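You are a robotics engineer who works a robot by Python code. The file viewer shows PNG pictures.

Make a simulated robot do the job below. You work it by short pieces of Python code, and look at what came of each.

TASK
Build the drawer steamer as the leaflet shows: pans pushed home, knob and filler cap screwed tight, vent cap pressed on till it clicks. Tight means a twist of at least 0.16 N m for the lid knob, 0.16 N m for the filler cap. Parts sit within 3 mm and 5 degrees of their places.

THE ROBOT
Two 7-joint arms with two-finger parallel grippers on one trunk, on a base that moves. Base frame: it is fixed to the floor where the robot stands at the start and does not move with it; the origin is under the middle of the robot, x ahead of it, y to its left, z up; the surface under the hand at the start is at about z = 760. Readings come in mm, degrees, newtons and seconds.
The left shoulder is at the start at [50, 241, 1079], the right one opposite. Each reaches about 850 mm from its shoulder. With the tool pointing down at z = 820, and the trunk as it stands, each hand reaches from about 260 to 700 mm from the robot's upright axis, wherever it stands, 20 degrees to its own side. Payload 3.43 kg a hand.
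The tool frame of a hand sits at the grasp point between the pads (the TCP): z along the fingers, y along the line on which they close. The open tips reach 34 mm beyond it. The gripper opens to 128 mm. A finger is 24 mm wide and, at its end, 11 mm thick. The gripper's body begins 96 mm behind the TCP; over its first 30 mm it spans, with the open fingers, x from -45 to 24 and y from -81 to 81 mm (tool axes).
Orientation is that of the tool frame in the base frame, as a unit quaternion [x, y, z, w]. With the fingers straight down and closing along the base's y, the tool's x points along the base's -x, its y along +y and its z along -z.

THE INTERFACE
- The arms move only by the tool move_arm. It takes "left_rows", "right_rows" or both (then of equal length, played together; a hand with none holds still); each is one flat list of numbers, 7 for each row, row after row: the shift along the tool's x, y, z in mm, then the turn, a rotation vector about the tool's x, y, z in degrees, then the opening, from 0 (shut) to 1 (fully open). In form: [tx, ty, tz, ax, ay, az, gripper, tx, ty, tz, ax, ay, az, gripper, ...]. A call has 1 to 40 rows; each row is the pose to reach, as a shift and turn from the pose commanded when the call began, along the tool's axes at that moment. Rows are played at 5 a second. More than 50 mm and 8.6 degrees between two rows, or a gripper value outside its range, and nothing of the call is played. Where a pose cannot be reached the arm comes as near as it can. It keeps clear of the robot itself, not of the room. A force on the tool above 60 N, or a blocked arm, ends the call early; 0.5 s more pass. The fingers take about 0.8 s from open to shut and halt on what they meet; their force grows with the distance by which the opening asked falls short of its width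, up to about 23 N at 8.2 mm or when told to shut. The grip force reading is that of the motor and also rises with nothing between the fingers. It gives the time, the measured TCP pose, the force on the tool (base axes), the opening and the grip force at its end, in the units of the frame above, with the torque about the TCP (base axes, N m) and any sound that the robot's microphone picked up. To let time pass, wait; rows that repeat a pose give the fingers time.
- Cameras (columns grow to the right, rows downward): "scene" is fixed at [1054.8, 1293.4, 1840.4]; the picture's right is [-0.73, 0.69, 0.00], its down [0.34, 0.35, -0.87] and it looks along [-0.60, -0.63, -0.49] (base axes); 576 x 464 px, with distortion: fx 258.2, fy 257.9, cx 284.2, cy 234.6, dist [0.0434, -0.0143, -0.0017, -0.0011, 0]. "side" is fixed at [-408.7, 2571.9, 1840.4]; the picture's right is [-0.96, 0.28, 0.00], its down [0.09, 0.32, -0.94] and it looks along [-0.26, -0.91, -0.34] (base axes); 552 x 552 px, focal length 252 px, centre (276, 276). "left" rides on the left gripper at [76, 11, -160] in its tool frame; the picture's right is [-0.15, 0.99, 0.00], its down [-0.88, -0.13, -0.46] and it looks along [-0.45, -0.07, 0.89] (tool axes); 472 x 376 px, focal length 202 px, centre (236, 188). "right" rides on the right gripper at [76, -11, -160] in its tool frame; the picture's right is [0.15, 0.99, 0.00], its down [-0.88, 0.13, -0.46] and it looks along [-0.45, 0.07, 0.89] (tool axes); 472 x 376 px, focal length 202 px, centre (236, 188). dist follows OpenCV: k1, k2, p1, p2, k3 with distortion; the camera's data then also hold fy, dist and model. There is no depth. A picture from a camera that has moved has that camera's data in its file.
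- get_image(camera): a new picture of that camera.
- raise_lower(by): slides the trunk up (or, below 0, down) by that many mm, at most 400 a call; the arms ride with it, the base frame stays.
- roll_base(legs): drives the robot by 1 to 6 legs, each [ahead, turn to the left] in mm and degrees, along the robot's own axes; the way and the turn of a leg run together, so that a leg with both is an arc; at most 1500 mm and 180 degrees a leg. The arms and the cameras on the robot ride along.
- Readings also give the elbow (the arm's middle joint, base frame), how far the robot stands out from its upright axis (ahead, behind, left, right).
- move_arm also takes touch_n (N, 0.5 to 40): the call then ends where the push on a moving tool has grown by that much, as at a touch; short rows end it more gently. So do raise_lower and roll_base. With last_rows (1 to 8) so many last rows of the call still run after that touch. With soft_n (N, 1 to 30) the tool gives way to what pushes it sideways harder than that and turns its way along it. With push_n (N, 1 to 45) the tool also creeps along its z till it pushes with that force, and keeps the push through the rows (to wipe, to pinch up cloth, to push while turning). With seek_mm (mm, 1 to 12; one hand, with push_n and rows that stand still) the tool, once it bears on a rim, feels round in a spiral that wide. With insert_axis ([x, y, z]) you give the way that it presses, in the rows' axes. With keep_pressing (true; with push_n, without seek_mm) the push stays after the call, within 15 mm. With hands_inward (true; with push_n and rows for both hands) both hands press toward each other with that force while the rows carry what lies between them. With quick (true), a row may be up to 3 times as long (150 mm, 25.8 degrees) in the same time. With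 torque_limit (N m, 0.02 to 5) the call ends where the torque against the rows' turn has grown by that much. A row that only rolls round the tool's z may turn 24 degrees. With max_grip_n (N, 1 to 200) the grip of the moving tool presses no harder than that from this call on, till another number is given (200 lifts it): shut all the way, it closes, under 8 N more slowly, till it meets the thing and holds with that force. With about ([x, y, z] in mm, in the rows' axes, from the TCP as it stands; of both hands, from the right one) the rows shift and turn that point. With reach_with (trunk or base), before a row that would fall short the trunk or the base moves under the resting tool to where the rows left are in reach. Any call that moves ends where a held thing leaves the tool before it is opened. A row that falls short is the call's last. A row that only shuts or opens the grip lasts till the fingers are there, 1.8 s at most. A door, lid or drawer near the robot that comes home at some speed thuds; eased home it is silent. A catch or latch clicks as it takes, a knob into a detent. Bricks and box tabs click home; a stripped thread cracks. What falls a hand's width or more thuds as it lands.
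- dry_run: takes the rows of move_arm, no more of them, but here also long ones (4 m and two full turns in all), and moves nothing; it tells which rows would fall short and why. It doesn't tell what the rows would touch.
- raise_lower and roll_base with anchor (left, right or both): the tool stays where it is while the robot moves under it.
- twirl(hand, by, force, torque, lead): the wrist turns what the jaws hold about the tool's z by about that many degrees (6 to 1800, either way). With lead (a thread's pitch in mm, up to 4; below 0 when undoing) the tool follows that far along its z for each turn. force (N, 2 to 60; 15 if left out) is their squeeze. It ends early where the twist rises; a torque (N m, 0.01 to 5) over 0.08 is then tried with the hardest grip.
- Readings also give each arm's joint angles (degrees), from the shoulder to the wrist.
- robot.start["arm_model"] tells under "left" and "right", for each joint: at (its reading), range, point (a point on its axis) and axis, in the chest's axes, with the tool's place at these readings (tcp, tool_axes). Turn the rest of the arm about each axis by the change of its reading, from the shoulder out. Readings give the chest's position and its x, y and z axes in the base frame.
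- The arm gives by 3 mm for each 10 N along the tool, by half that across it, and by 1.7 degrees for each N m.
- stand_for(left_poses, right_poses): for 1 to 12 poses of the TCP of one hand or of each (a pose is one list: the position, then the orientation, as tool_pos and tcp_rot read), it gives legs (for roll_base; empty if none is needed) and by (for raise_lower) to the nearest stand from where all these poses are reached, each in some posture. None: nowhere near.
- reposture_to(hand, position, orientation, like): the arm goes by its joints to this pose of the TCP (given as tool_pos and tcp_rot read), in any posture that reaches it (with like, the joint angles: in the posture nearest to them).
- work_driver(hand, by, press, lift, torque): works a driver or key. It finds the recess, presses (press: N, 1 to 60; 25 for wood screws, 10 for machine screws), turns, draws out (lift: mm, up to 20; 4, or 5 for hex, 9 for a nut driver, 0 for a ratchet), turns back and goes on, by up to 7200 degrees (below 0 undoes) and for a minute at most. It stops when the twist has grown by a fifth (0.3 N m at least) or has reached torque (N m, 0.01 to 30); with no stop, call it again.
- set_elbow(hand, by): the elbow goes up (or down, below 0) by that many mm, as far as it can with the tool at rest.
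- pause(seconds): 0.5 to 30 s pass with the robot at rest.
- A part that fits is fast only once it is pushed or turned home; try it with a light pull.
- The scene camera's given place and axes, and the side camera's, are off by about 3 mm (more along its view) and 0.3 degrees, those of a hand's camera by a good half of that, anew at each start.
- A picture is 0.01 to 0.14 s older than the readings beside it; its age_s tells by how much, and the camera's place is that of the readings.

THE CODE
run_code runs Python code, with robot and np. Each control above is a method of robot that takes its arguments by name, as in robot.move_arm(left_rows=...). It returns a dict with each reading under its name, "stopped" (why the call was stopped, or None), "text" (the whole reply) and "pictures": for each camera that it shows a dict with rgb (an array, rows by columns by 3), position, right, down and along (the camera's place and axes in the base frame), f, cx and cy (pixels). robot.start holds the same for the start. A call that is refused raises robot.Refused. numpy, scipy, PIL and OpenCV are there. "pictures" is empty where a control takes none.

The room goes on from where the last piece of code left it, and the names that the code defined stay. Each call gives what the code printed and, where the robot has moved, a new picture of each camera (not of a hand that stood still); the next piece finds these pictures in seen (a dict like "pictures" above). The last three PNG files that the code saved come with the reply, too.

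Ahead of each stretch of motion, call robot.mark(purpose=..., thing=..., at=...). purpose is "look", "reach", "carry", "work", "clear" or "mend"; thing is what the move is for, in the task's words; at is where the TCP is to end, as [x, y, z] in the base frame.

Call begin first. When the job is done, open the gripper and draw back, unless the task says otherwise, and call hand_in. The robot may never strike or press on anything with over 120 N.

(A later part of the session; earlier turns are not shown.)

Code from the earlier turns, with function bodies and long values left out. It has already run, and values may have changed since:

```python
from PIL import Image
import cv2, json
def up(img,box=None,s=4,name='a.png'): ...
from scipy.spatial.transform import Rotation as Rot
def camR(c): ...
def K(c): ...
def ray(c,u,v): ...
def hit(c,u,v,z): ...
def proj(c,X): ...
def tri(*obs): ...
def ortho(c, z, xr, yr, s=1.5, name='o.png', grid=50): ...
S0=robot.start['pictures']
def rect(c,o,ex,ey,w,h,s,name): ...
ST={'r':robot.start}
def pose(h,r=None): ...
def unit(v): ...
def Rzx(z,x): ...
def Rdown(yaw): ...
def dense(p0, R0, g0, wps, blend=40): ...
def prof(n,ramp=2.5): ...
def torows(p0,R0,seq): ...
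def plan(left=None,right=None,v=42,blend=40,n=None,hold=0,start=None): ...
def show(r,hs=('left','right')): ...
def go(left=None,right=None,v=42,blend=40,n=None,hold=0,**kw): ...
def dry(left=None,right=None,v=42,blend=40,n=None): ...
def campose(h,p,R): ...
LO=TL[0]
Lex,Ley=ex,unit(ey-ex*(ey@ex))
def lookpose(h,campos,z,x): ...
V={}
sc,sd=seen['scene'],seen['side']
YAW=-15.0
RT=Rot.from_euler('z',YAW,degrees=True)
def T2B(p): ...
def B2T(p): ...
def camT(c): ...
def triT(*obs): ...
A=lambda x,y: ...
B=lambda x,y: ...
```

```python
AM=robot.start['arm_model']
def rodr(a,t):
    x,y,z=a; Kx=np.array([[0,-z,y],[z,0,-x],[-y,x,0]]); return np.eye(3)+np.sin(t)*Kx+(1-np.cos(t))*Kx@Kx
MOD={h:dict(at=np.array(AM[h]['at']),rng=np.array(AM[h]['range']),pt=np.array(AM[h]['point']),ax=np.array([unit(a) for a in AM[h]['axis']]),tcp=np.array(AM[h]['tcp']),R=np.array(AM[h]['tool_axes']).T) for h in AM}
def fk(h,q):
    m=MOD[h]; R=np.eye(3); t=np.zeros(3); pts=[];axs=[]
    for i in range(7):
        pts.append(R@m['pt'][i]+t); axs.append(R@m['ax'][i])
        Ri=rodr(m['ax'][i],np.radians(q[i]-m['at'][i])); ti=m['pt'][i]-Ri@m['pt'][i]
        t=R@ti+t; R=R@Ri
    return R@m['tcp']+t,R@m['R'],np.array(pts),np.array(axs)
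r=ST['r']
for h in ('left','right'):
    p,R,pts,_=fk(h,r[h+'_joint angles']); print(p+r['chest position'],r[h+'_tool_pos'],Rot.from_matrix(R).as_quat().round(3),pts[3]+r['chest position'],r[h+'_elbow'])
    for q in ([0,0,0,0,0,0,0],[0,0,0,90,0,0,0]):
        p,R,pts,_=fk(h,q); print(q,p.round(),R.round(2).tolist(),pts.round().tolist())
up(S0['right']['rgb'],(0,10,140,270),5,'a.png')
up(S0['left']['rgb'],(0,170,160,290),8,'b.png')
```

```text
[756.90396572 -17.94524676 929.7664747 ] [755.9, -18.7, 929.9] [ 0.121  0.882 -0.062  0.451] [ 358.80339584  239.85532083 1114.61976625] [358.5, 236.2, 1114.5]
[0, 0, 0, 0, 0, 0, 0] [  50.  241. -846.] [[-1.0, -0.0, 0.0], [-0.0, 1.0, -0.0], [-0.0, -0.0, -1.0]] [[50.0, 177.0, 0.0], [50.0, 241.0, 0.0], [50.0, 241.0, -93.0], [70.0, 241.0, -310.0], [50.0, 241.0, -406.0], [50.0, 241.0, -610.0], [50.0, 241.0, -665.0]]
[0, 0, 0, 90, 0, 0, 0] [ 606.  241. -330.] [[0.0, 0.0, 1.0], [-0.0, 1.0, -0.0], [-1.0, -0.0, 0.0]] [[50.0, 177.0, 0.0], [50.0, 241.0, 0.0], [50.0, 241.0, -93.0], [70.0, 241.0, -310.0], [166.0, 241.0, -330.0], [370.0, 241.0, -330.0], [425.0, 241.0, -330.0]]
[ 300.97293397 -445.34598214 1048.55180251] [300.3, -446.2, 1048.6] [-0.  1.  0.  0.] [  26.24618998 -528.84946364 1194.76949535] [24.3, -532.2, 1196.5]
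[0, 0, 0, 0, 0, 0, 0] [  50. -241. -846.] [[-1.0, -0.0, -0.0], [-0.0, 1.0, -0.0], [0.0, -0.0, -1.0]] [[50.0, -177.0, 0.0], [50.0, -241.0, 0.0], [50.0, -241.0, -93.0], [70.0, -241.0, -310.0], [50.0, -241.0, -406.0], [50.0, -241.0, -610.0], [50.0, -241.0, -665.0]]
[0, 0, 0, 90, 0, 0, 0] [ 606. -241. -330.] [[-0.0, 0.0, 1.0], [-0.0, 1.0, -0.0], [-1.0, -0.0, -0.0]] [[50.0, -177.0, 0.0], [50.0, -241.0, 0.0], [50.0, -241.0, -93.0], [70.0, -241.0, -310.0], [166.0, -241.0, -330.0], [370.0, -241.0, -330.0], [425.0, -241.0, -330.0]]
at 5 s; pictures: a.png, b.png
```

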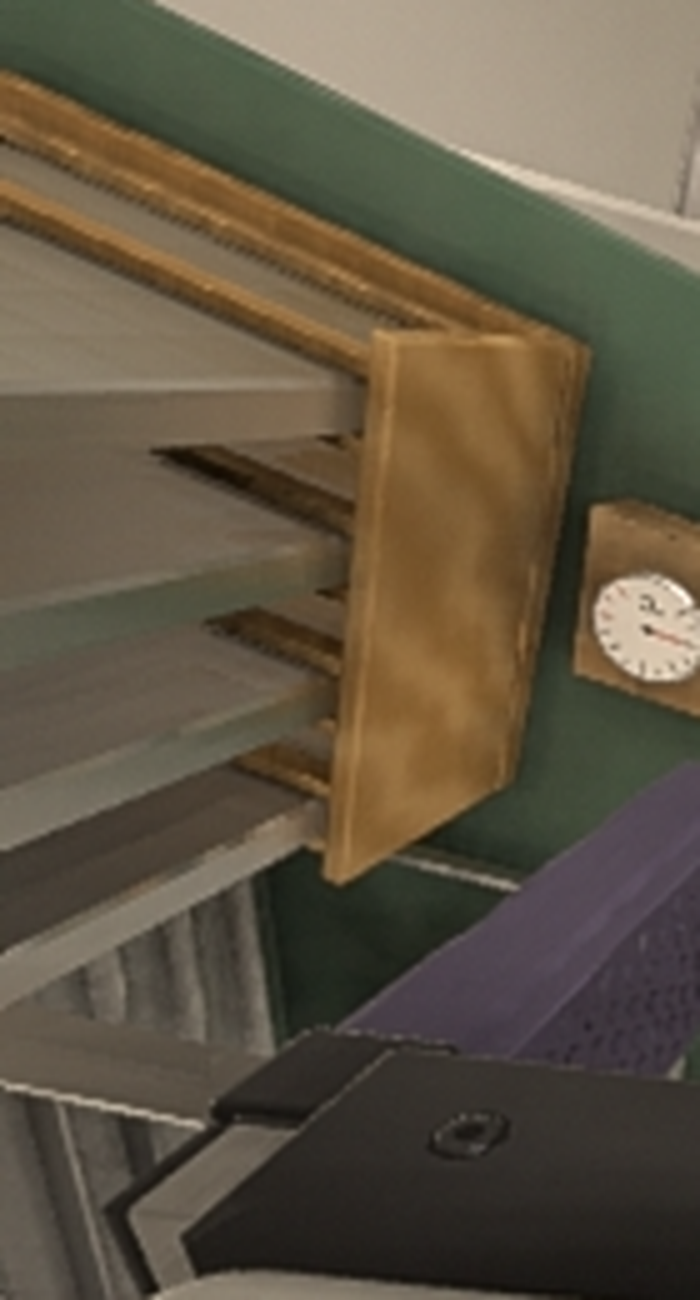

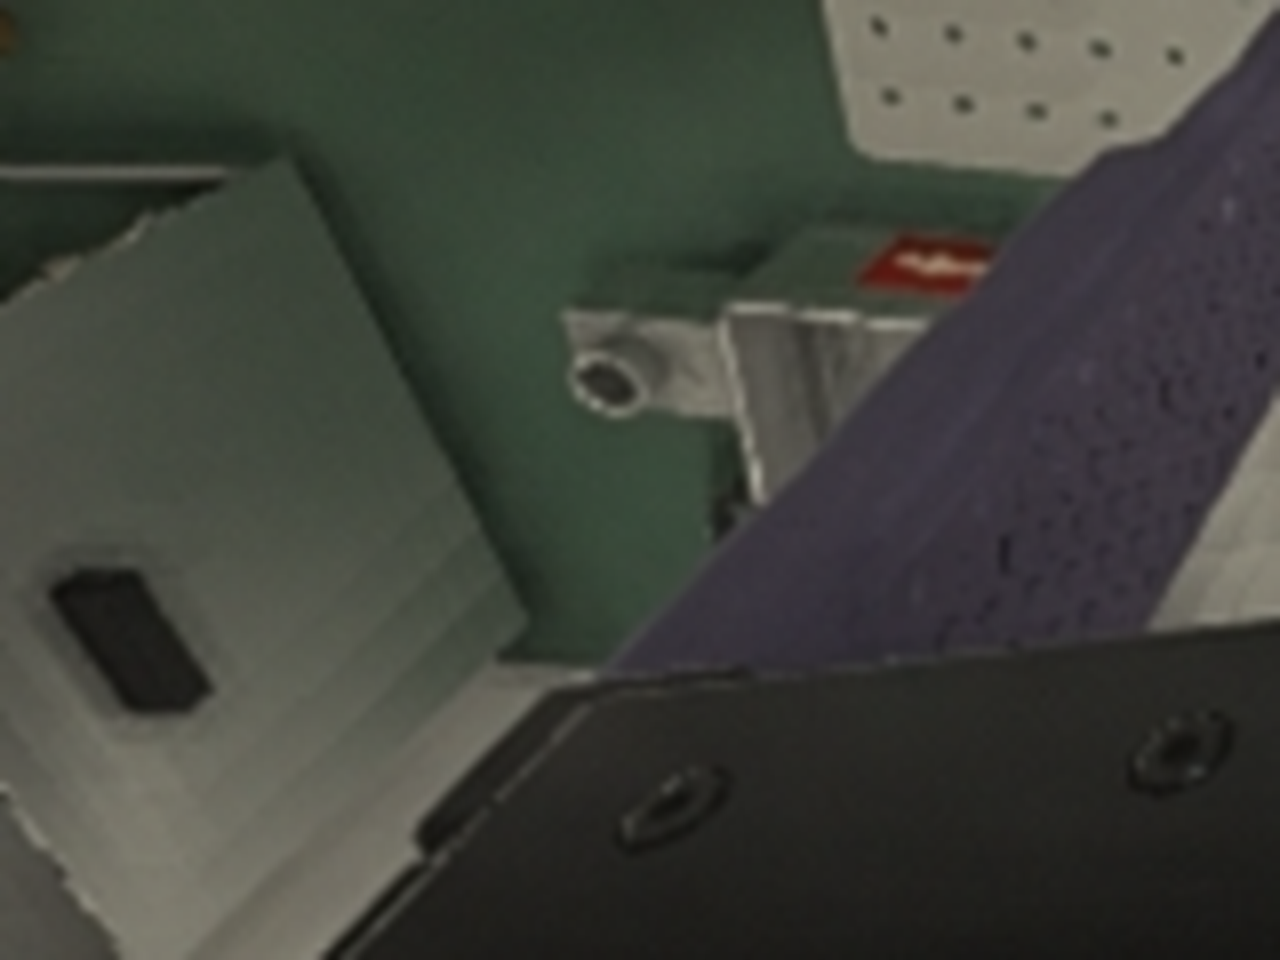

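```python
Z0={}
for h in MOD:
    p,R,pts,axs=fk(h,np.zeros(7)); Z0[h]=dict(ax=np.round(axs),R=np.round(R),S=np.array([50,241.1*(1 if h=='left' else -1),0]))
    print(h,Z0[h]['ax'].tolist())
def sp1(a,p,q):
    p=p-a*(a@p); q=q-a*(a@q); return np.arctan2(a@np.cross(p,q),p@q)
def three(a1,a2,a3,R):
    # R = rot(a1)rot(a2)rot(a3); a2 perpendicular to a1 and a3
    v=R@a3; out=[]
    al=a1@v; n=np.cross(a1,a2); g2=1-al*al
    for s in (1,-1):
        c=al*a1+s*np.sqrt(max(g2,0))*n
        t2=sp1(a2,a3,c); t1=sp1(a1,c,v)
        R3=(rodr(a1,t1)@rodr(a2,t2)).T@R; t3=sp1(a3,a2,R3@a2); out.append(np.degrees([t1,t2,t3]))
    return out
E0=np.array([20,0,-310.]); F0=np.array([-20,0,-300.])
def ikall(h,p,R,psis=np.arange(-180,180,10)):
    # chest frame; returns list of (q, elbow, margin)
    z=Z0[h]; ax=z['ax']; Wc=p-236*R[:,2]; d=Wc-z['S']; D=np.linalg.norm(d)
    l1,l2=np.linalg.norm(E0),np.linalg.norm(F0)
    if D>l1+l2-1: return []
    q4=np.arccos(np.clip((D*D-l1*l1-l2*l2)/(2*l1*l2),-1,1))+np.arctan2(20,310)+np.arctan2(20,300)
    R4=rodr(ax[3],q4); w0=E0+R4@F0; a=w0/np.linalg.norm(w0); b=unit(E0-a*(a@E0)); B0=np.array([a,b,np.cross(a,b)]).T
    a=d/D; dn=np.array([0,0,-1.]); b0=unit(dn-a*(a@dn)); res=[]; rng=MOD[h]['rng']
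    for ps in psis:
        b=rodr(a,np.radians(ps)*(1 if h=='left' else -1))@b0; R3=np.array([a,b,np.cross(a,b)]).T@B0.T
        for qa in three(ax[0],ax[1],ax[2],R3):
            if (qa<rng[:3,0]).any() or (qa>rng[:3,1]).any(): continue
            for qb in three(ax[4],ax[5],ax[6],(R3@R4).T@R@z['R'].T):
                q=np.r_[qa,np.degrees(q4),qb]; m=np.minimum(q-rng[:,0],rng[:,1]-q).min()
                if m>0: res.append((q,z['S']+R3@E0,m,ps))
    return res
r=ST['r']
for h in ('left','right'):
    p,R=pose(h); s=ikall(h,p-r['chest position'],R.as_matrix())
    b=min(s,key=lambda x:np.abs(x[0]-r[h+'_joint angles']).max()); print(b,r[h+'_joint angles'],sorted(set(int(x[3]) for x in s)))
def tochest(stand,p,R):
    u,v,hd,zc=stand; Rs=Rot.from_euler('z',hd,degrees=True)
    return Rs.inv().apply(np.array(p,float)-[u,v,zc]),(Rs.inv()*R).as_matrix()
def fromchest(stand,p):
    u,v,hd,zc=stand; return Rot.from_euler('z',hd,degrees=True).apply(p)+[u,v,zc]
def evalpose(stand,h,p,R):
    pc,Rc=tochest(stand,p,R); s=ikall(h,pc,Rc); Wc=pc-236*Rc[:,2]
    D=np.linalg.norm(Wc-Z0[h]['S'])
    if not s: return 'D=%d none'%D
    ps=sorted(set(int(x[3]) for x in s)); ev=[fromchest(stand,x[1])[1] for x in s if 0<=x[3]<=130] or [0]
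    return 'D=%d W=%s psi=%s elbow v %d..%d'%(D,Wc.round().tolist(),rngs(ps),min(ev),max(ev))
def rngs(ps,st=10):
    out=[];a=b=ps[0]
    for x in ps[1:]:
        if x==b+st: b=x
        else: out.append((a,b)); a=b=x
    return out+[(a,b)]
def Rtilt(yaw,t): # fingers down, leaning forward by t, yawed
    return Rot.from_euler('z',yaw,degrees=True)*Rot.from_euler('y',-t,degrees=True)*Rot.from_quat([0,1,0,0])
Rpick=Rdown(-90); Rins=Rzx([1,0,0],[0,1,0])
tasks=[('plate pick','left',[510,-183,800],Rdown(0)),('plate put','left',[785,-198,830],Rdown(0)),('plate put30','left',[785,-198,830],Rtilt(0,30)),
('blue pick','right',[505,-405,810],Rdown(0)),('blue put','right',[712,-352,840],Rdown(0)),
('cabL','left',[780,-510,935],Rtilt(0,35)),('cabR','right',[780,-730,935],Rtilt(0,35)),('cabL2','left',[785,-88,1020],Rtilt(0,35)),('cabR2','right',[785,-308,1020],Rtilt(0,35)),
('pan1','right',[445,-705,1040],Rpick),('pan4up','right',[595,-705,1160],Rpick),('ins0','right',[385,-198,860],Rins),('ins1','right',[640,-198,860],Rins),
('roof','left',[550,55,800],Rdown(0)),('lid','left',[557,293,800],Rdown(0)),('top','left',[785,-198,1070],Rdown(0)),('topR','right',[785,-198,1070],Rdown(0)),('red','left',[855,-135,1070],Rdown(0)),('thermo','right',[510,-545,820],Rdown(0))]
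for stand in ((230,-300,0,1130),(230,-200,-10,1130),(100,-150,-20,1130)):
    print(stand)
    for n,h,p,R in tasks: print('  ',n,evalpose(stand,h,p,R))
```

```text
left [[0.0, -1.0, 0.0], [1.0, 0.0, 0.0], [-0.0, 0.0, 1.0], [-0.0, -1.0, 0.0], [-0.0, 0.0, 1.0], [0.0, -1.0, 0.0], [-0.0, 0.0, 1.0]]
right [[0.0, -1.0, 0.0], [-1.0, 0.0, -0.0], [0.0, 0.0, -1.0], [0.0, -1.0, 0.0], [0.0, -0.0, -1.0], [0.0, -1.0, 0.0], [-0.0, -0.0, -1.0]]
(array([  97.77152099,    3.4006507 , -108.99021084,   54.13110525,
         63.92735074,  -38.82341513,   56.73093547]), array([358.60338832, 240.61030673,  35.54868379]), np.float64(26.400650701954678), np.int64(110)) [97.7, 3.3, -109.0, 53.8, 64.0, -38.8, 56.5] [0, 10, 20, 30, 40, 50, 60, 70, 80, 90, 100, 110, 120, 130, 140, 150]
(array([  21.49626778,  109.90981122,    4.38366926,  109.96427574,
        117.81401478, -107.34211826,   21.10509333]), array([  29.34344855, -532.0506632 ,  106.86916518]), np.float64(7.657881735303846), np.int64(90)) [21.5, 111.8, 3.0, 110.0, 118.9, -105.5, 20.4] [-160, -150, -140, -130, -120, -110, -100, -90, -80, 80, 90, 100, 110, 120, 130]
(230, -300, 0, 1130)
   plate pick D=277 W=[280.0, 117.0, -94.0] psi=[(60, 140)] elbow v 29..117
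   plate put D=527 W=[555.0, 102.0, -64.0] psi=[(30, 140)] elbow v -51..18
   plate put30 D=422 W=[437.0, 102.0, -96.0] psi=[(-10, 140)] elbow v -113..77
   blue pick D=276 W=[275.0, -105.0, -84.0] psi=[(60, 150)] elbow v -704..-618
   blue put D=474 W=[482.0, -52.0, -54.0] psi=[(50, 150)] elbow v -620..-573
   cabL D=580 none
   cabR D=410 W=[415.0, -430.0, -2.0] psi=[(-160, -100), (-80, 150)] elbow v -839..-638
   cabL2 D=380 W=[420.0, 212.0, 83.0] psi=[(40, 130)] elbow v 76..164
   cabR2 D=444 W=[420.0, -8.0, 83.0] psi=[(50, 170)] elbow v -599..-543
   pan1 D=274 W=[215.0, -405.0, 146.0] psi=[(-150, -150), (-80, -80), (80, 120)] elbow v -838..-746
   pan4up D=443 W=[365.0, -405.0, 266.0] psi=[(-160, -130), (-90, -90), (90, 130)] elbow v -812..-731
   ins0 D=455 W=[-81.0, 102.0, -270.0] psi=[(-90, 0)] elbow v -477..-477
   ins1 D=453 W=[174.0, 102.0, -270.0] psi=[(-40, 70)] elbow v -498..-469
   roof D=307 W=[320.0, 355.0, -94.0] psi=[(-140, -130), (60, 160)] elbow v 196..246
   lid D=457 W=[327.0, 593.0, -94.0] psi=[(-180, -40), (40, 170)] elbow v 177..251
   top D=552 W=[555.0, 102.0, 176.0] psi=[(80, 150)] elbow v -26..-3
   topR D=635 none
   red D=606 W=[625.0, 165.0, 176.0] psi=[(-140, -50), (50, 140)] elbow v -68..-58
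   thermo D=241 W=[280.0, -245.0, -74.0] psi=[(60, 140)] elbow v -823..-759
(230, -200, -10, 1130)
   plate pick D=298 W=[273.0, 65.0, -94.0] psi=[(60, 160)] elbow v 11..103
   plate put D=520 W=[546.0, 98.0, -64.0] psi=[(30, 140)] elbow v -7..56
   plate put30 D=424 W=[430.0, 78.0, -96.0] psi=[(-10, 140)] elbow v -61..97
   blue pick D=283 W=[306.0, -154.0, -84.0] psi=[(60, 130)] elbow v -691..-621
   blue put D=486 W=[501.0, -66.0, -54.0] psi=[(50, 150)] elbow v -579..-534
   cabL D=628 none
   cabR D=496 W=[500.0, -450.0, -2.0] psi=[(-150, 150)] elbow v -737..-591
   cabL2 D=358 W=[394.0, 183.0, 83.0] psi=[(60, 140)] elbow v 158..200
   cabR2 D=442 W=[432.0, -33.0, 83.0] psi=[(30, 160)] elbow v -574..-463
   pan1 D=362 W=[299.0, -460.0, 146.0] psi=[(-170, -80), (80, 140)] elbow v -746..-649
   pan4up D=515 W=[447.0, -434.0, 266.0] psi=[(-160, -90), (90, 130)] elbow v -711..-648
   ins0 D=377 W=[-80.0, -12.0, -270.0] psi=[(-90, 0)] elbow v -478..-478
   ins1 D=402 W=[171.0, 32.0, -270.0] psi=[(-50, 80)] elbow v -497..-445
   roof D=248 W=[271.0, 307.0, -94.0] psi=[(60, 150)] elbow v 263..320
   lid D=366 W=[236.0, 542.0, -94.0] psi=[(-180, -50), (50, 170)] elbow v 261..335
   top D=545 W=[546.0, 98.0, 176.0] psi=[(80, 150)] elbow v 20..38
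   topR D=626 none
   red D=585 W=[604.0, 173.0, 176.0] psi=[(-140, -130), (70, 140)] elbow v 14..29
   thermo D=299 W=[336.0, -291.0, -74.0] psi=[(60, 150)] elbow v -749..-704
(100, -150, -20, 1130)
   plate pick D=382 W=[397.0, 109.0, -94.0] psi=[(50, 140)] elbow v 46..117
   plate put D=615 none
   plate put30 D=516 W=[549.0, 149.0, -96.0] psi=[(-20, 140)] elbow v -56..69
   blue pick D=448 W=[468.0, -101.0, -84.0] psi=[(50, 140)] elbow v -607..-557
   blue put D=651 none
   cabL D=704 none
   cabR D=670 none
   cabL2 D=453 W=[495.0, 246.0, 83.0] psi=[(-30, 130)] elbow v -28..177
   cabR2 D=597 W=[571.0, 40.0, 83.0] psi=[(20, 150)] elbow v -414..-370
   pan1 D=512 W=[514.0, -404.0, 146.0] psi=[(-150, -80), (80, 140)] elbow v -684..-632
   pan4up D=670 none
   ins0 D=343 W=[62.0, -28.0, -270.0] psi=[(-90, 50)] elbow v -498..-472
   ins1 D=475 W=[302.0, 59.0, -270.0] psi=[(-20, 130)] elbow v -467..-347
   roof D=334 W=[353.0, 347.0, -94.0] psi=[(-140, -140), (50, 150)] elbow v 252..312
   lid D=413 W=[278.0, 573.0, -94.0] psi=[(-180, -50), (50, 170)] elbow v 301..366
   top D=637 none
   topR D=767 none
   red D=678 none
   thermo D=476 W=[520.0, -231.0, -74.0] psi=[(40, 130)] elbow v -652..-580
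at 5 s; pictures: none, as the robot has not moved
```

```python
PS=np.arange(-30,151,10)
def segd(a,b,box):
    P_=a+np.linspace(0,1,8)[:,None]*(b-a); lo,hi=np.array(box[0]),np.array(box[1])
    return np.linalg.norm(np.maximum(0,np.maximum(lo-P_,P_-hi)),axis=1).min()
BODY=[([-130,-150,-235],[130,150,-80]),([-130,-165,-80],[130,165,110]),([-130,-130,150],[220,130,480]),([-200,-210,-520],[40,210,-280])]
def score(stand,h,p,R,det=False):
    pc,Rc=tochest(stand,p,R); s=ikall(h,pc,Rc,PS); Wc=pc-236*Rc[:,2]; D=np.linalg.norm(Wc-Z0[h]['S'])
    best=(-50,None)
    for q,E,m,ps in s:
        cl=min(min(segd(E,Wc,b),segd(Wc,pc,b)) for b in BODY)-50
        wl=fromchest(stand,E)[1]-55+840
        sc_=min(m,(605-D)/3,cl/2,wl/3)
        if sc_>best[0]: best=(sc_,(int(ps),q.round().tolist(),int(D),int(cl),int(wl)))
    return best if det else best[0]
def phases(t):
    return {'s2':[('left',[510,-183,800],Rdown(0)),('left',[785,-198,830],Rdown(0)),('right',[505,-405,810],Rdown(0)),('right',[712,-352,840],Rdown(0))],
    'cab':[('left',[800,-510,955],Rtilt(0,t)),('right',[800,-730,955],Rtilt(0,t)),('left',[805,-88,1040],Rtilt(0,t)),('right',[805,-308,1040],Rtilt(0,t))],
    'pick':[('right',[445,-705,1060],Rpick),('right',[595,-705,1160],Rpick)],
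    'ins':[('right',[365,-198,860],Rins),('right',[365,-198,960],Rins),('right',[615,-198,860],Rins)],
    'top':[('left',[550,55,800],Rdown(0)),('left',[557,293,800],Rdown(0)),('left',[785,-198,1080],Rdown(0)),('left',[855,-135,1080],Rdown(0))]}
import time;t0=time.time()
for hd in (-10,-17,-24):
  for v0 in (-200,-240,-280):
    out=[]
    for nm,ds,zs,ts in (('s2',(-40,0,40),(1080,1180),(0,)),('cab',(-40,0,40),(1080,1180),(35,50)),('pick',(-120,-60,0),(1225,),(0,)),('ins',(-380,-320,-260),(1130,1225),(0,)),('top',(0,40),(1130,1225),(0,))):
        b=max((min(score((240+d*np.cos(np.radians(hd)),v0+d*np.sin(np.radians(hd)),hd,z),*x) for x in phases(t)[nm]),d,z,t) for d in ds for z in zs for t in ts)
        out.append('%s %.0f d%d z%d t%d'%((nm,)+b))
    print(hd,v0,' | '.join(out))
    if time.time()-t0>100: break
```

```text
-10 -200 s2 16 d-40 z1180 t0 | cab -50 d40 z1180 t50 | pick 23 d0 z1225 t0 | ins 15 d-320 z1130 t0 | top 13 d0 z1225 t0
-10 -240 s2 19 d-40 z1180 t0 | cab -50 d40 z1180 t50 | pick 18 d-120 z1225 t0 | ins 11 d-320 z1130 t0 | top 15 d0 z1225 t0
-10 -280 s2 14 d-40 z1180 t0 | cab 7 d40 z1080 t50 | pick 12 d-120 z1225 t0 | ins 5 d-320 z1130 t0 | top 17 d0 z1225 t0
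-17 -200 s2 19 d-40 z1180 t0 | cab 0 d40 z1080 t50 | pick 19 d-60 z1225 t0 | ins 15 d-320 z1130 t0 | top 9 d0 z1225 t0
-17 -240 s2 14 d-40 z1180 t0 | cab 10 d40 z1180 t35 | pick 16 d-60 z1225 t0 | ins 10 d-320 z1130 t0 | top 11 d0 z1225 t0
-17 -280 s2 9 d-40 z1180 t0 | cab 15 d0 z1180 t35 | pick 12 d-120 z1225 t0 | ins 4 d-320 z1130 t0 | top 14 d0 z1225 t0
-24 -200 s2 10 d-40 z1180 t0 | cab 12 d40 z1080 t35 | pick 21 d0 z1225 t0 | ins 13 d-320 z1130 t0 | top 6 d0 z1225 t0
-24 -240 s2 8 d-40 z1180 t0 | cab 14 d0 z1180 t35 | pick 18 d-60 z1225 t0 | ins 10 d-320 z1130 t0 | top 9 d0 z1225 t0
-24 -280 s2 3 d-40 z1180 t0 | cab 12 d-40 z1080 t50 | pick 11 d-60 z1225 t0 | ins 3 d-320 z1130 t0 | top 12 d0 z1225 t0
at 5 s; pictures: none, as the robot has not moved
```

```python
robot.mark(purpose='clear',thing='leaflet',at=[380,170,1040])
r=robot.raise_lower(by=110,anchor='right'); ST['r']=r; show(r)
wl=[([385,165,1040],Rdown(12))]; wr=[([390,-120,1060],Rdown(19))]
d=dry(left=wl,right=wr); print({k:v for k,v in d.items() if k not in('text',)})
```

```text
t 6.9 stopped: None
left [756.9, -17.8, 1039.5] [0.121, 0.882, -0.062, 0.45] F [-0.3, -0.4, -0.6] T [0.02, 0.03, -0.01] w 128.0 gf 0.1 q [98.1, 3.2, -109.0, 53.8, 64.7, -39.0, 56.1] elb [359.4, 240.9, 1225.6]
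right [300.5, -444.6, 1048.0] [-0.002, 1.0, 0.0, 0.0] F [-0.5, 0.7, -0.5] T [-0.03, 0.02, -0.01] w 128.2 gf 0.1 q [35.0, 107.6, -25.2, 120.5, 108.0, -92.0, 21.9] elb [16.8, -539.3, 1269.6]
trunk travel left (down, up): [-360.0, 41.0] | robot x, y, heading: [1.9, 2.1, -0.1] | stands out: [809.0, 280.0, 312.0, 606.0] | chest position: [0.7, 1.3, 1187.4] | chest axes: [[1.0, 0.0, -0.0001], [0.0, 1.0, 0.0001], [0.0001, -0.0001, 1.0]]
every row is in reach
{'stopped': None, 'every row is in reach': '', 'pictures': {}}
at 7 s; pictures: scene, left, side
```

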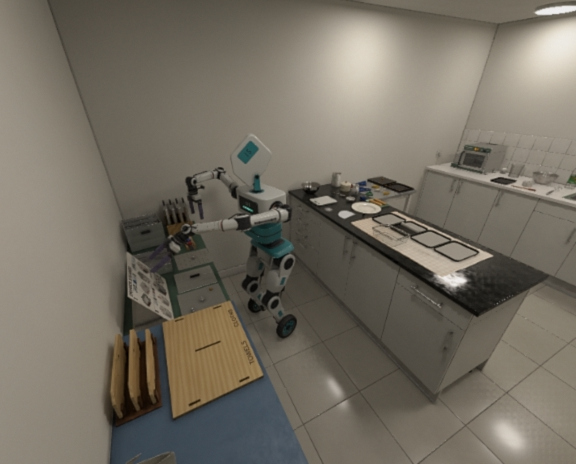

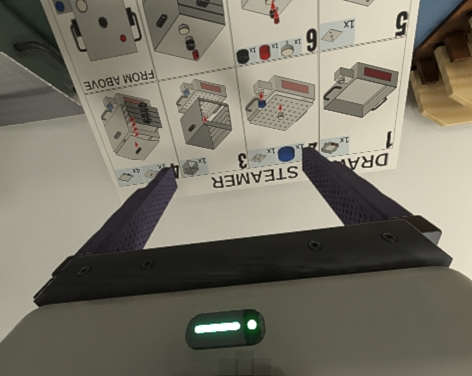

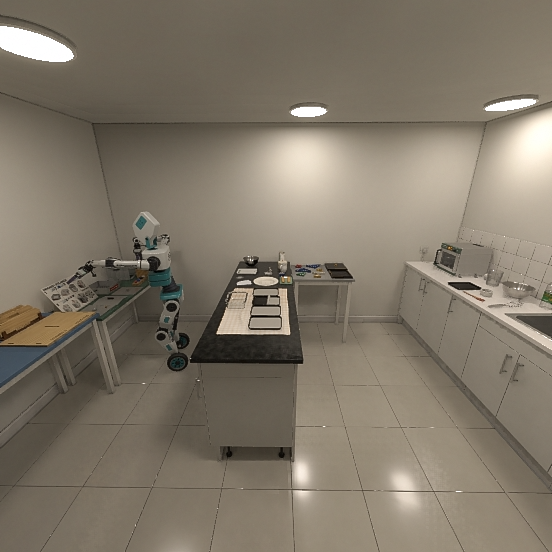

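```python
wl=[([385,165,1040],Rdown(19))]
robot.mark(purpose='reach',thing='perforated plate and filler cap',at=[385,165,1040])
r=go(left=wl,right=wr)
def snap(name,h):
    c=robot.get_image(camera=h)['pictures'][h]; c=dict(c); c['h']=h; c['pose']=pose(h); V[name]=c; return c
snap('l1','left'); snap('r1','right')
ortho(camT(V['l1']),762,(380,720),(-150,450),2.4,'a.png');
ortho(camT(V['r1']),762,(370,850),(-650,250),1.6,'b.png');
```

```text
t 10.0 stopped: None
left [383.7, 165.5, 1041.2] [-0.165, 0.986, -0.001, -0.002] F [-0.1, 0.8, 0.8] T [0.01, 0.05, -0.02] w 128.0 gf 0.0 q [117.2, 43.6, -104.7, 116.8, 109.5, -85.4, 88.9] elb [266.6, 441.9, 1293.7]
right [391.4, -122.1, 1060.9] [-0.163, 0.987, -0.002, -0.001] F [0.5, 0.6, 0.5] T [0.01, 0.04, 0.03] w 128.2 gf 0.0 q [-54.8, 147.0, 69.3, 111.2, 117.2, -80.4, 51.7] elb [276.7, -394.8, 1338.5]
left joints allow a turn about the tool's z of: [260.0, -100.0] | right joints allow a turn about the tool's z of: [120.0, -220.0] | trunk travel left (down, up): [-360.0, 41.0] | robot x, y, heading: [1.9, 2.1, -0.1] | stands out: [439.0, 280.0, 506.0, 461.0] | chest position: [-0.5, 0.2, 1189.8] | chest axes: [[1.0, -0.0001, 0.0001], [0.0001, 1.0, 0.0001], [-0.0001, -0.0001, 1.0]]
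at 10 s; pictures: scene, right, left, side, a.png, b.png
```

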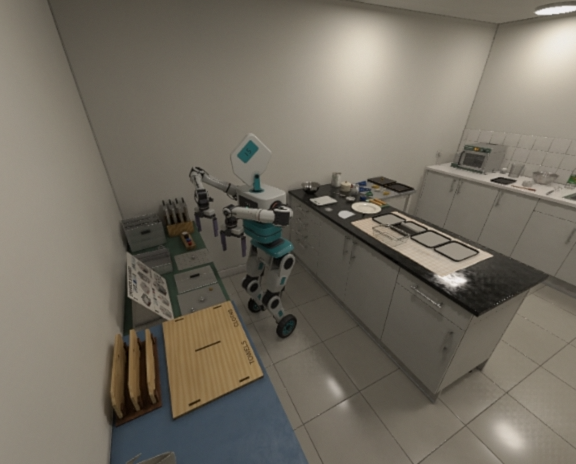

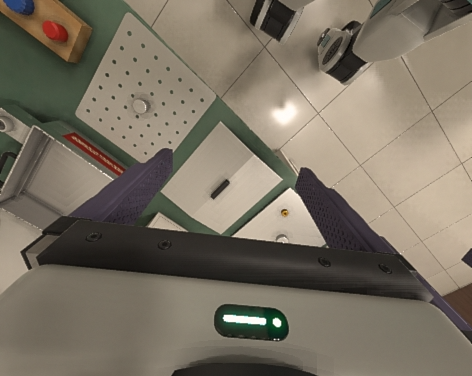

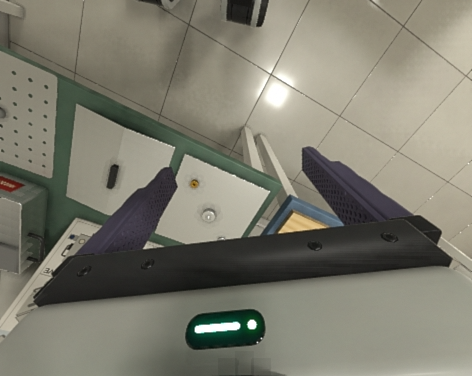

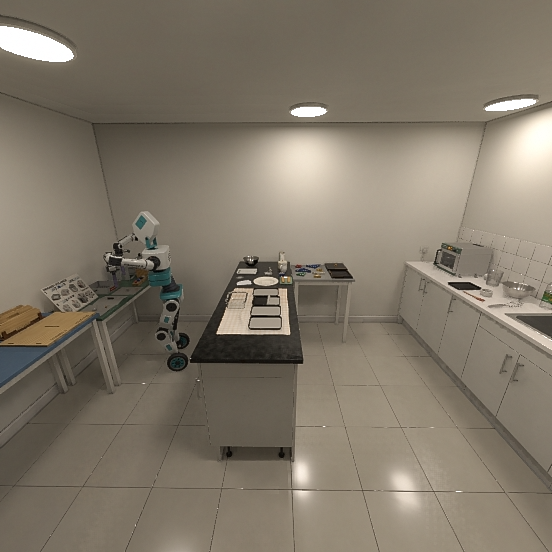

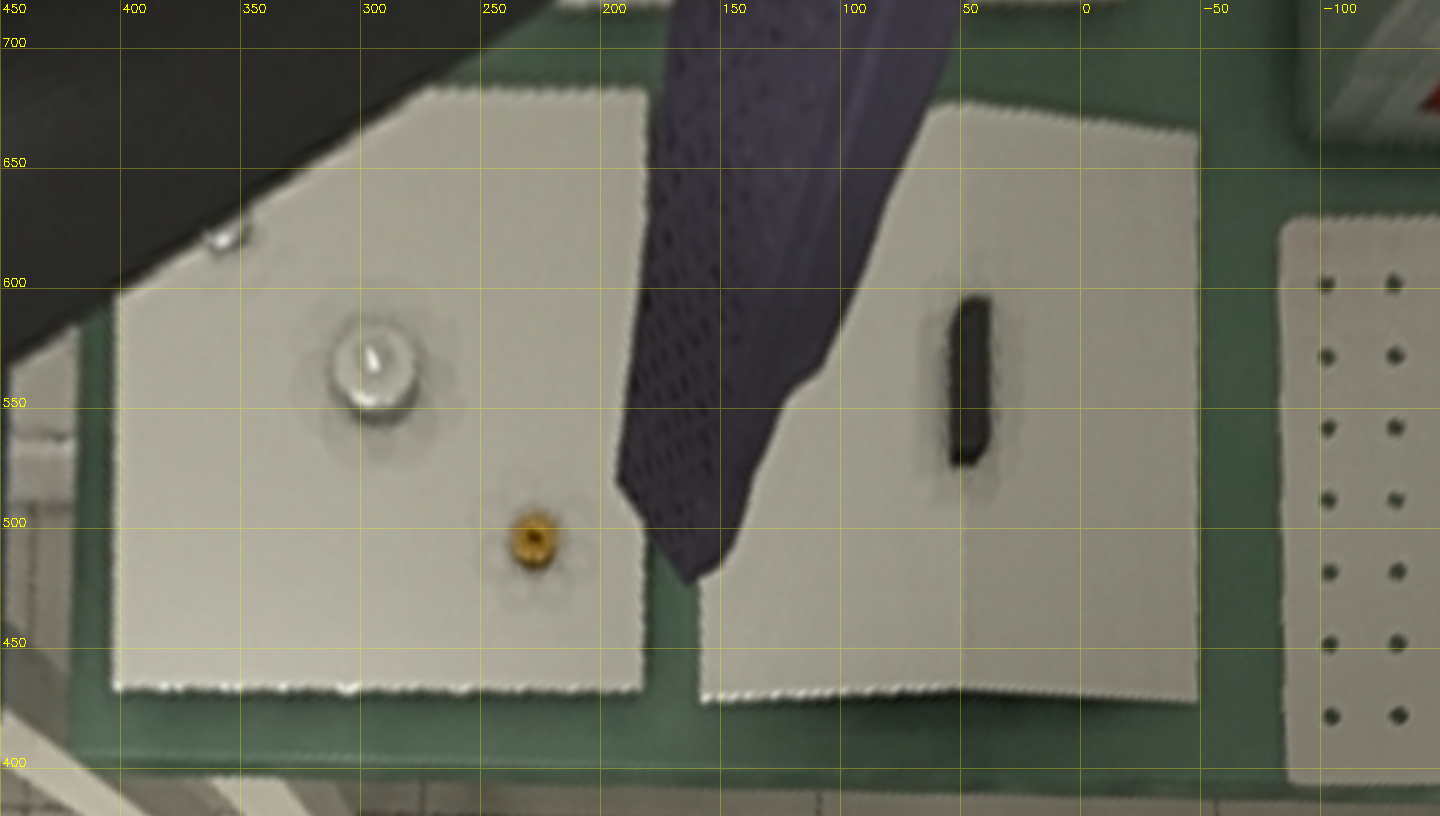

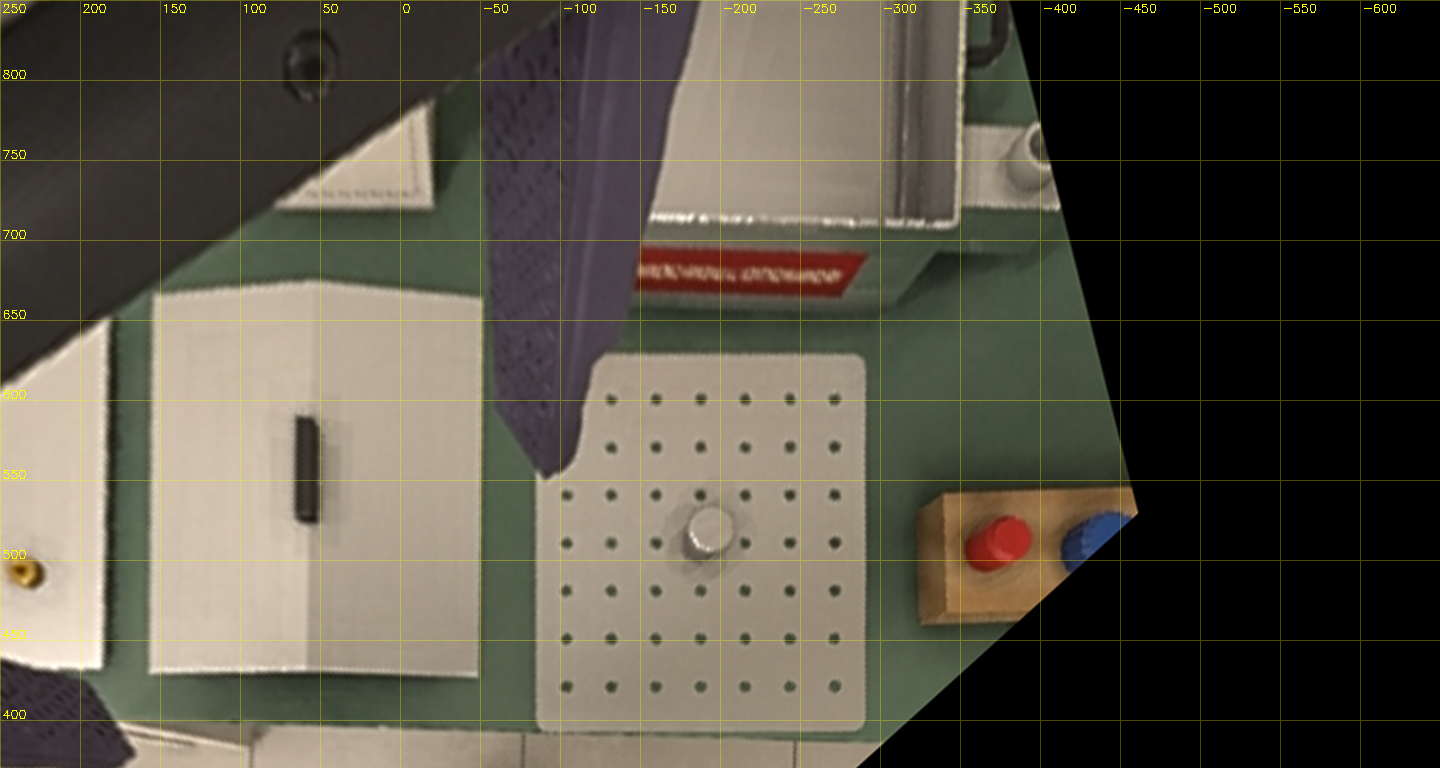

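```python
def sols(h,p,R,psis=np.arange(-30,151,10),r=None):
    r=r or ST['r']; C=np.array(r['chest position']); M=np.array(r['chest axes']).T
    return ikall(h,M.T@(np.array(p)-C),M.T@R.as_matrix(),psis)
p,R=pose('right')
for s in sols('right',p,R): print(s[3],s[0].round(),s[1].round(),round(s[2]))
def psi_of(h,r=None):
    r=r or ST['r']; p,R=pose(h,r); s=sols(h,p,R,np.arange(-180,180,2),r)
    if not s: return None
    b=min(s,key=lambda x:np.abs(x[0]-r[h+'_joint angles']).max()); return int(b[3])
print(psi_of('left'),psi_of('right'))
```

```text
80 [  92.   34.  -72.  111.   99. -107.   60.] [ 318. -398.   16.] 8
80 [  92.   34.  -72.  111.  -81.  107. -120.] [ 318. -398.   16.] 8
90 [102.  36. -83. 111. 104. -99.  58.] [ 308. -405.   56.] 16
90 [ 102.   36.  -83.  111.  -76.   99. -122.] [ 308. -405.   56.] 16
100 [112.  36. -95. 111. 109. -91.  56.] [ 295. -406.   96.] 24
100 [ 112.   36.  -95.  111.  -71.   91. -124.] [ 295. -406.   96.] 24
110 [ 121.   34. -106.  111.  115.  -83.   53.] [ 281. -399.  135.] 32
110 [ 121.   34. -106.  111.  -65.   83. -127.] [ 281. -399.  135.] 32
110 [-59. 146.  74. 111. 115. -83.  53.] [ 281. -399.  135.] 1
110 [ -59.  146.   74.  111.  -65.   83. -127.] [ 281. -399.  135.] 1
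120 [ 130.   31. -117.  111.  121.  -76.   49.] [ 265. -386.  171.] 30
120 [ 130.   31. -117.  111.  -59.   76. -131.] [ 265. -386.  171.] 30
130 [ 138.   27. -127.  111.  128.  -69.   44.] [ 248. -367.  204.] 20
130 [ 138.   27. -127.  111.  -52.   69. -136.] [ 248. -367.  204.] 20
140 [ 145.   21. -135.  111.  136.  -63.   38.] [ 230. -341.  232.] 12
140 [ 145.   21. -135.  111.  -44.   63. -142.] [ 230. -341.  232.] 12
150 [ 151.   15. -143.  111.  145.  -58.   30.] [ 213. -311.  255.] 4
150 [ 151.   15. -143.  111.  -35.   58. -150.] [ 213. -311.  255.] 4
104 114
at 10 s; pictures: none, as the robot has not moved
```

```python
S0['left'].update(h='left',pose=pose('left',robot.start)); S0['right'].update(h='right',pose=pose('right',robot.start))
V['l0']=S0['left'];V['r0']=S0['right']
def zoom(c,box,s=10,name='a.png',step=5,gain=1.0):
    x0,y0,x1,y1=box
    im=np.clip(c['rgb'][y0:y1,x0:x1].astype(float)*gain,0,255).astype(np.uint8)
    im=cv2.resize(im,None,fx=s,fy=s,interpolation=cv2.INTER_CUBIC)
    for x in range((x0//step+1)*step,x1,step):
        X=int((x-x0+0.5)*s); cv2.line(im,(X,0),(X,8),(255,255,0),1)
        if x%(2*step)==0: cv2.putText(im,str(x),(X-12,20),0,0.4,(255,255,0),1)
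    for y in range((y0//step+1)*step,y1,step):
        Y=int((y-y0+0.5)*s); cv2.line(im,(0,Y),(8,Y),(255,255,0),1)
        if y%(2*step)==0: cv2.putText(im,str(y),(10,Y+4),0,0.4,(255,255,0),1)
    if name: Image.fromarray(im).save(name)
    return im
def mosaic(ims,name,cols=None):
    cols=cols or len(ims); h=max(i.shape[0] for i in ims); w=max(i.shape[1] for i in ims); rows=-(-len(ims)//cols)
    M=np.zeros((rows*(h+4),cols*(w+4),3),np.uint8)
    for k,i in enumerate(ims): a,b=divmod(k,cols); M[a*(h+4):a*(h+4)+i.shape[0],b*(w+4):b*(w+4)+i.shape[1]]=i
    Image.fromarray(M).save(name)
mosaic([ortho(camT(V[n]),z,(460,570),(-590,-300),2.4,None,grid=20) for z in (800,810,820) for n in ('r0','l0')],'a.png',2)
mosaic([zoom(V['r0'],(110,110,240,185),6,None),zoom(V['l0'],(0,120,100,175),8,None),zoom(V['r1'],(0,0,100,70),8,None)],'b.png',2)
```

```text
at 10 s; pictures: a.png, b.png
```

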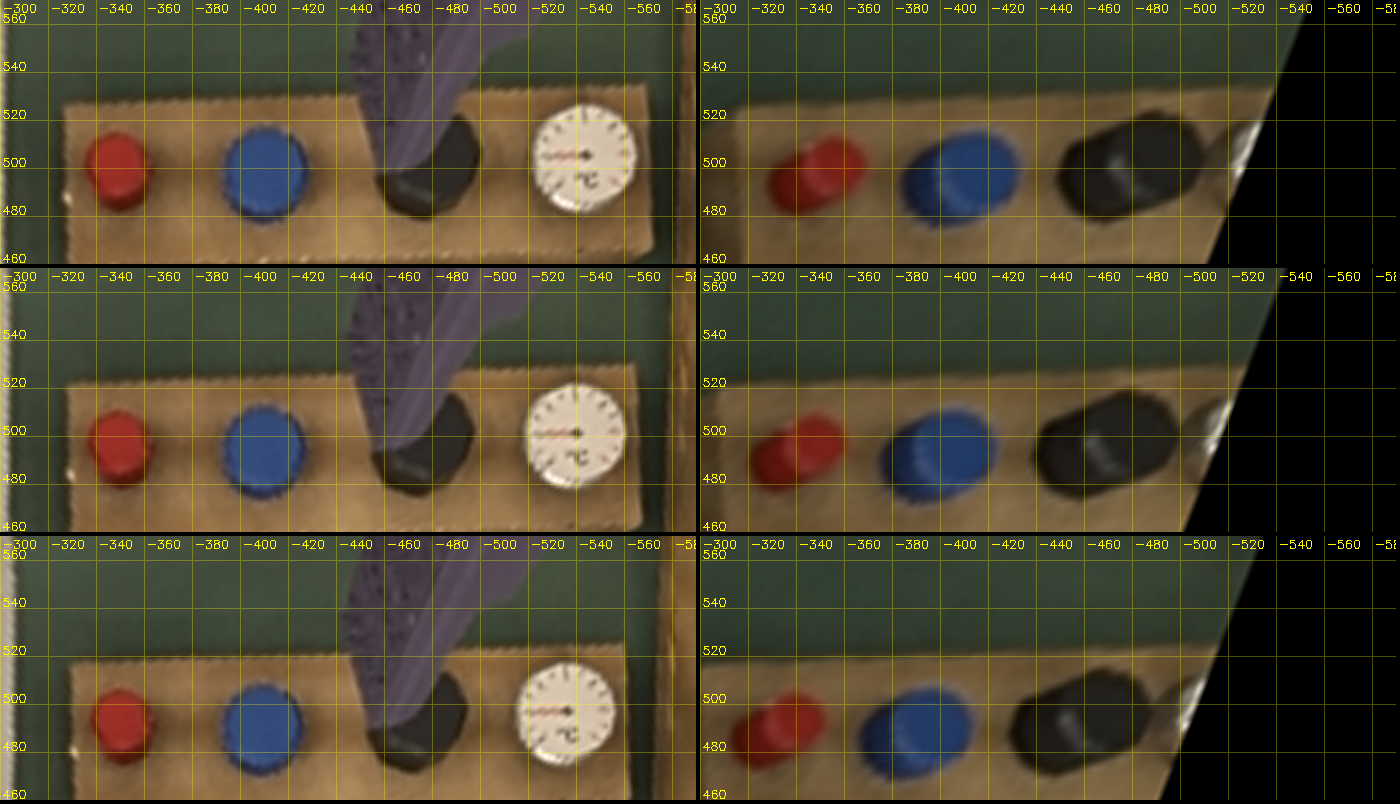

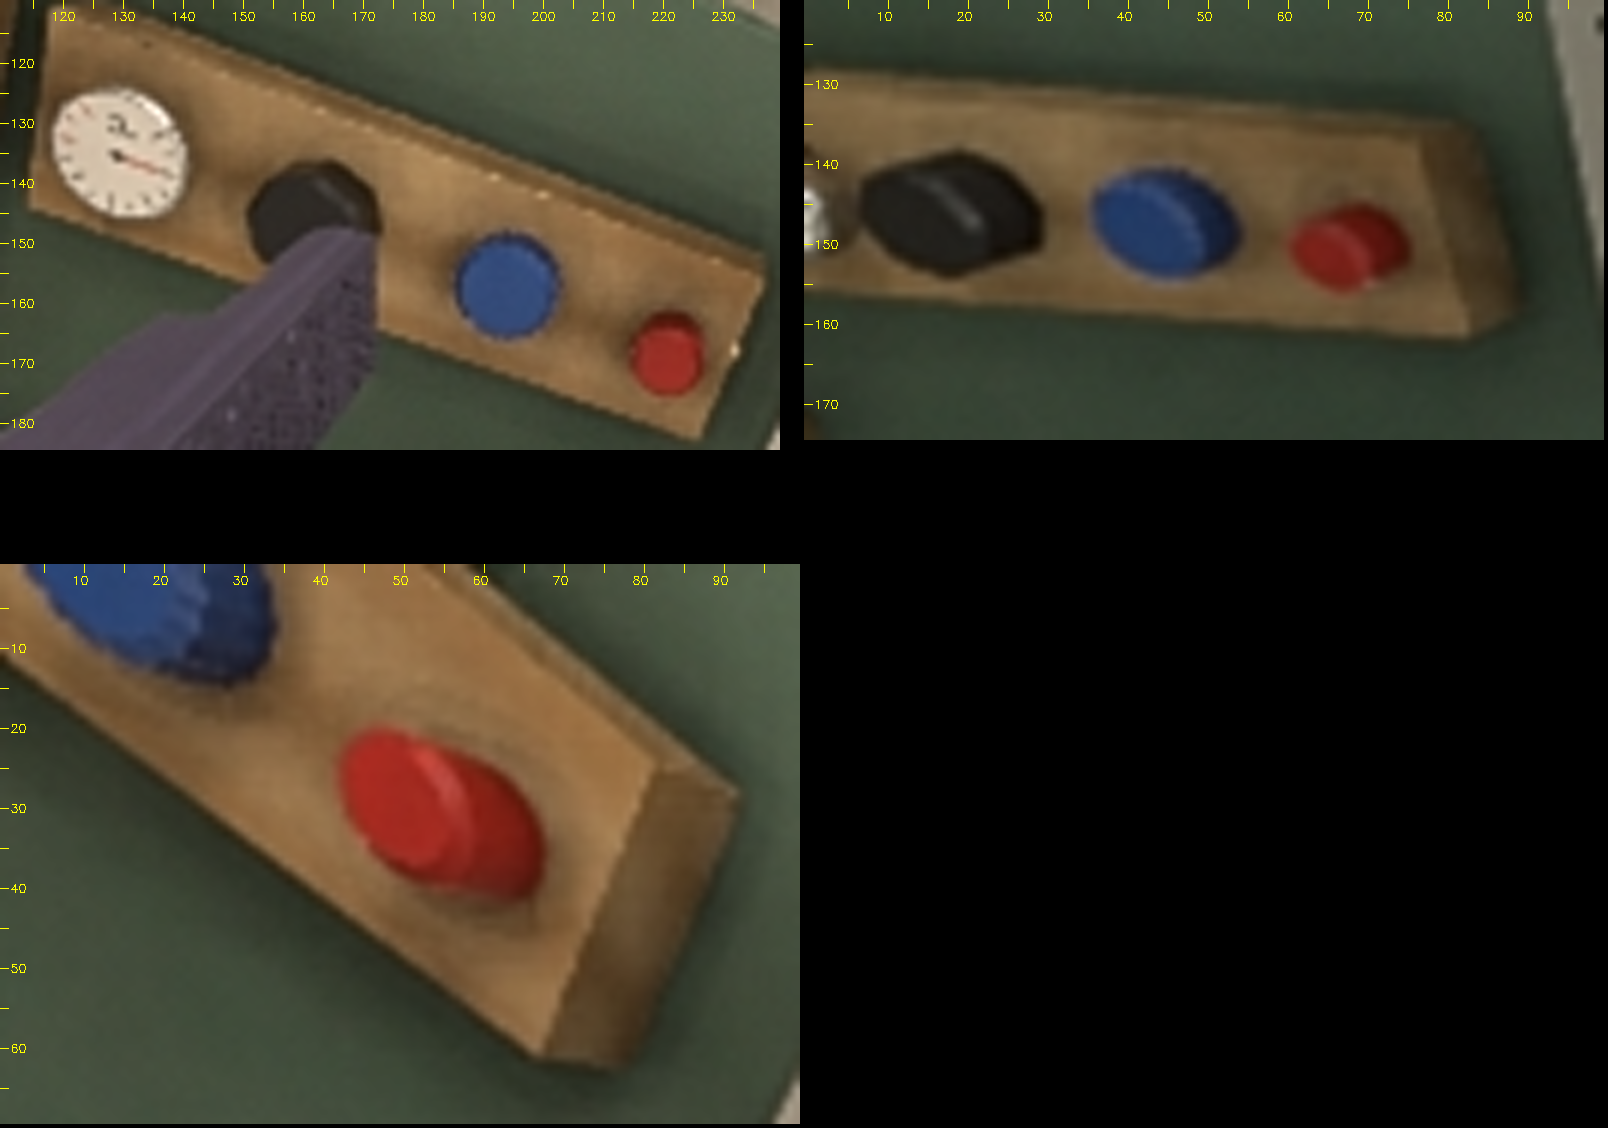

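```python
def TB(p,R): return T2B(p),RT*R
p,R=TB([505,-405,930],Rtilt(0,14))
ss=[s for s in sols('right',p,R) if s[0][5]<0]
for s in ss: print(s[3],s[0].round(),s[1].round(),round(s[2]))
q0=np.array(ST['r']['right_joint angles']); C=np.array(ST['r']['chest position'])
for ps in (50,70):
    q1=[s[0] for s in ss if s[3]==ps and s[0][1]<90][0]
    for a in np.linspace(0,1,9):
        pp,RR,pts,_=fk('right',q0+(q1-q0)*a); print(ps,B2T(pp+C).round(),B2T(RR[:,2]).round(2),B2T(pts[3]+C).round())
```

```text
40 [   3.   49.   27.  109.   49. -112.   11.] [  79. -480. -197.] 3
50 [  -2.   56.   26.  109.   56. -106.   16.] [  61. -502. -168.] 9
60 [ -9.  63.  26. 109.  63. -98.  20.] [  46. -521. -134.] 17
70 [-18.  70.  28. 109.  69. -91.  24.] [  36. -536.  -97.] 24
80 [-34.  77.  37. 109.  74. -83.  26.] [  31. -546.  -57.] 32
80 [ 146.  103. -143.  109.   74.  -83.   26.] [  31. -546.  -57.] 4
90 [ 111.   98. -114.  109.   80.  -75.   28.] [  31. -551.  -16.] 33
100 [ 50.  98. -60. 109.  85. -67.  29.] [  36. -550.   25.] 35
110 [ 18. 104. -35. 109.  90. -59.  30.] [  46. -545.   65.] 35
120 [  4. 111. -27. 109.  96. -50.  29.] [  60. -534.  102.] 35
130 [ -4. 118. -25. 109. 103. -42.  27.] [  78. -519.  136.] 29
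140 [-11. 125. -26. 109. 112. -34.  23.] [ 100. -500.  165.] 22
150 [-17. 132. -27. 109. 124. -27.  15.] [ 125. -476.  188.] 15
50 [ 409.  -16. 1062.] [ 0. -0. -1.] [ 367. -310. 1340.]
50 [ 476.  -92. 1089.] [ 0.16 -0.02 -0.99] [ 337. -370. 1339.]
50 [ 518. -178. 1110.] [ 0.26 -0.05 -0.96] [ 303. -424. 1323.]
50 [ 537. -263. 1117.] [ 0.33 -0.09 -0.94] [ 267. -467. 1293.]
50 [ 539. -338. 1105.] [ 0.35 -0.12 -0.93] [ 235. -498. 1250.]
50 [ 530. -394. 1075.] [ 0.34 -0.13 -0.93] [ 209. -514. 1197.]
50 [ 518. -425. 1031.] [ 0.32 -0.11 -0.94] [ 192. -515. 1138.]
50 [ 509. -429.  980.] [ 0.28 -0.06 -0.96] [ 185. -500. 1078.]
50 [ 505. -405.  930.] [ 0.24 -0.   -0.97] [ 188. -469. 1022.]
70 [ 409.  -16. 1062.] [ 0. -0. -1.] [ 367. -310. 1340.]
70 [ 466.  -77. 1076.] [ 0.11 -0.   -0.99] [ 345. -361. 1337.]
70 [ 506. -145. 1086.] [ 0.2  -0.02 -0.98] [ 318. -407. 1325.]
70 [ 530. -215. 1087.] [ 0.26 -0.04 -0.97] [ 290. -447. 1303.]
70 [ 540. -280. 1076.] [ 0.29 -0.05 -0.96] [ 260. -479. 1273.]
70 [ 539. -336. 1054.] [ 0.3  -0.06 -0.95] [ 233. -502. 1235.]
70 [ 530. -377. 1020.] [ 0.29 -0.06 -0.96] [ 208. -515. 1191.]
70 [ 518. -401.  978.] [ 0.27 -0.04 -0.96] [ 188. -517. 1143.]
70 [ 505. -405.  930.] [ 0.24 -0.   -0.97] [ 173. -508. 1093.]
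at 10 s; pictures: none, as the robot has not moved
```

```python
q1=[s[0] for s in sols('right',p,R,[54]) if s[0][1]<90 and s[0][5]<0][0]
robot.mark(purpose='reach',thing='filler cap',at=T2B([495,-409,827]).tolist())
r=robot.reposture_to(hand='right',position=p.tolist(),orientation=R.as_quat().tolist(),like=q1.tolist()); ST['r']=r; show(r,['right'])
c=snap('r2','right'); print(psi_of('right'))
up(c['rgb'],(0,0,472,280),3.2,'a.png')
mosaic([ortho(camT(V[n]),z,(460,540),(-590,-300),2.6,None,grid=20) for z in (805,810,815) for n in ('r2','r0')],'b.png',2)
```

```text
t 13.5 stopped: None
right [383.1, -521.9, 930.9] [0.127, 0.985, -0.015, 0.12] F [-0.1, 0.6, -1.3] T [0.02, 0.0, -0.01] w 128.2 gf 0.0 q [-4.8, 58.6, 25.5, 109.2, 59.1, -103.2, 17.5] elb [54.6, -509.8, 1034.8]
trunk travel left (down, up): [-360.0, 41.0] | robot x, y, heading: [1.9, 2.1, -0.1] | stands out: [432.0, 280.0, 506.0, 603.0] | chest position: [-0.5, 0.3, 1189.6] | chest axes: [[1.0, 0.0, 0.0], [0.0, 1.0, 0.0], [0.0, 0.0, 1.0]]
54
at 14 s; pictures: scene, right, side, a.png, b.png
```

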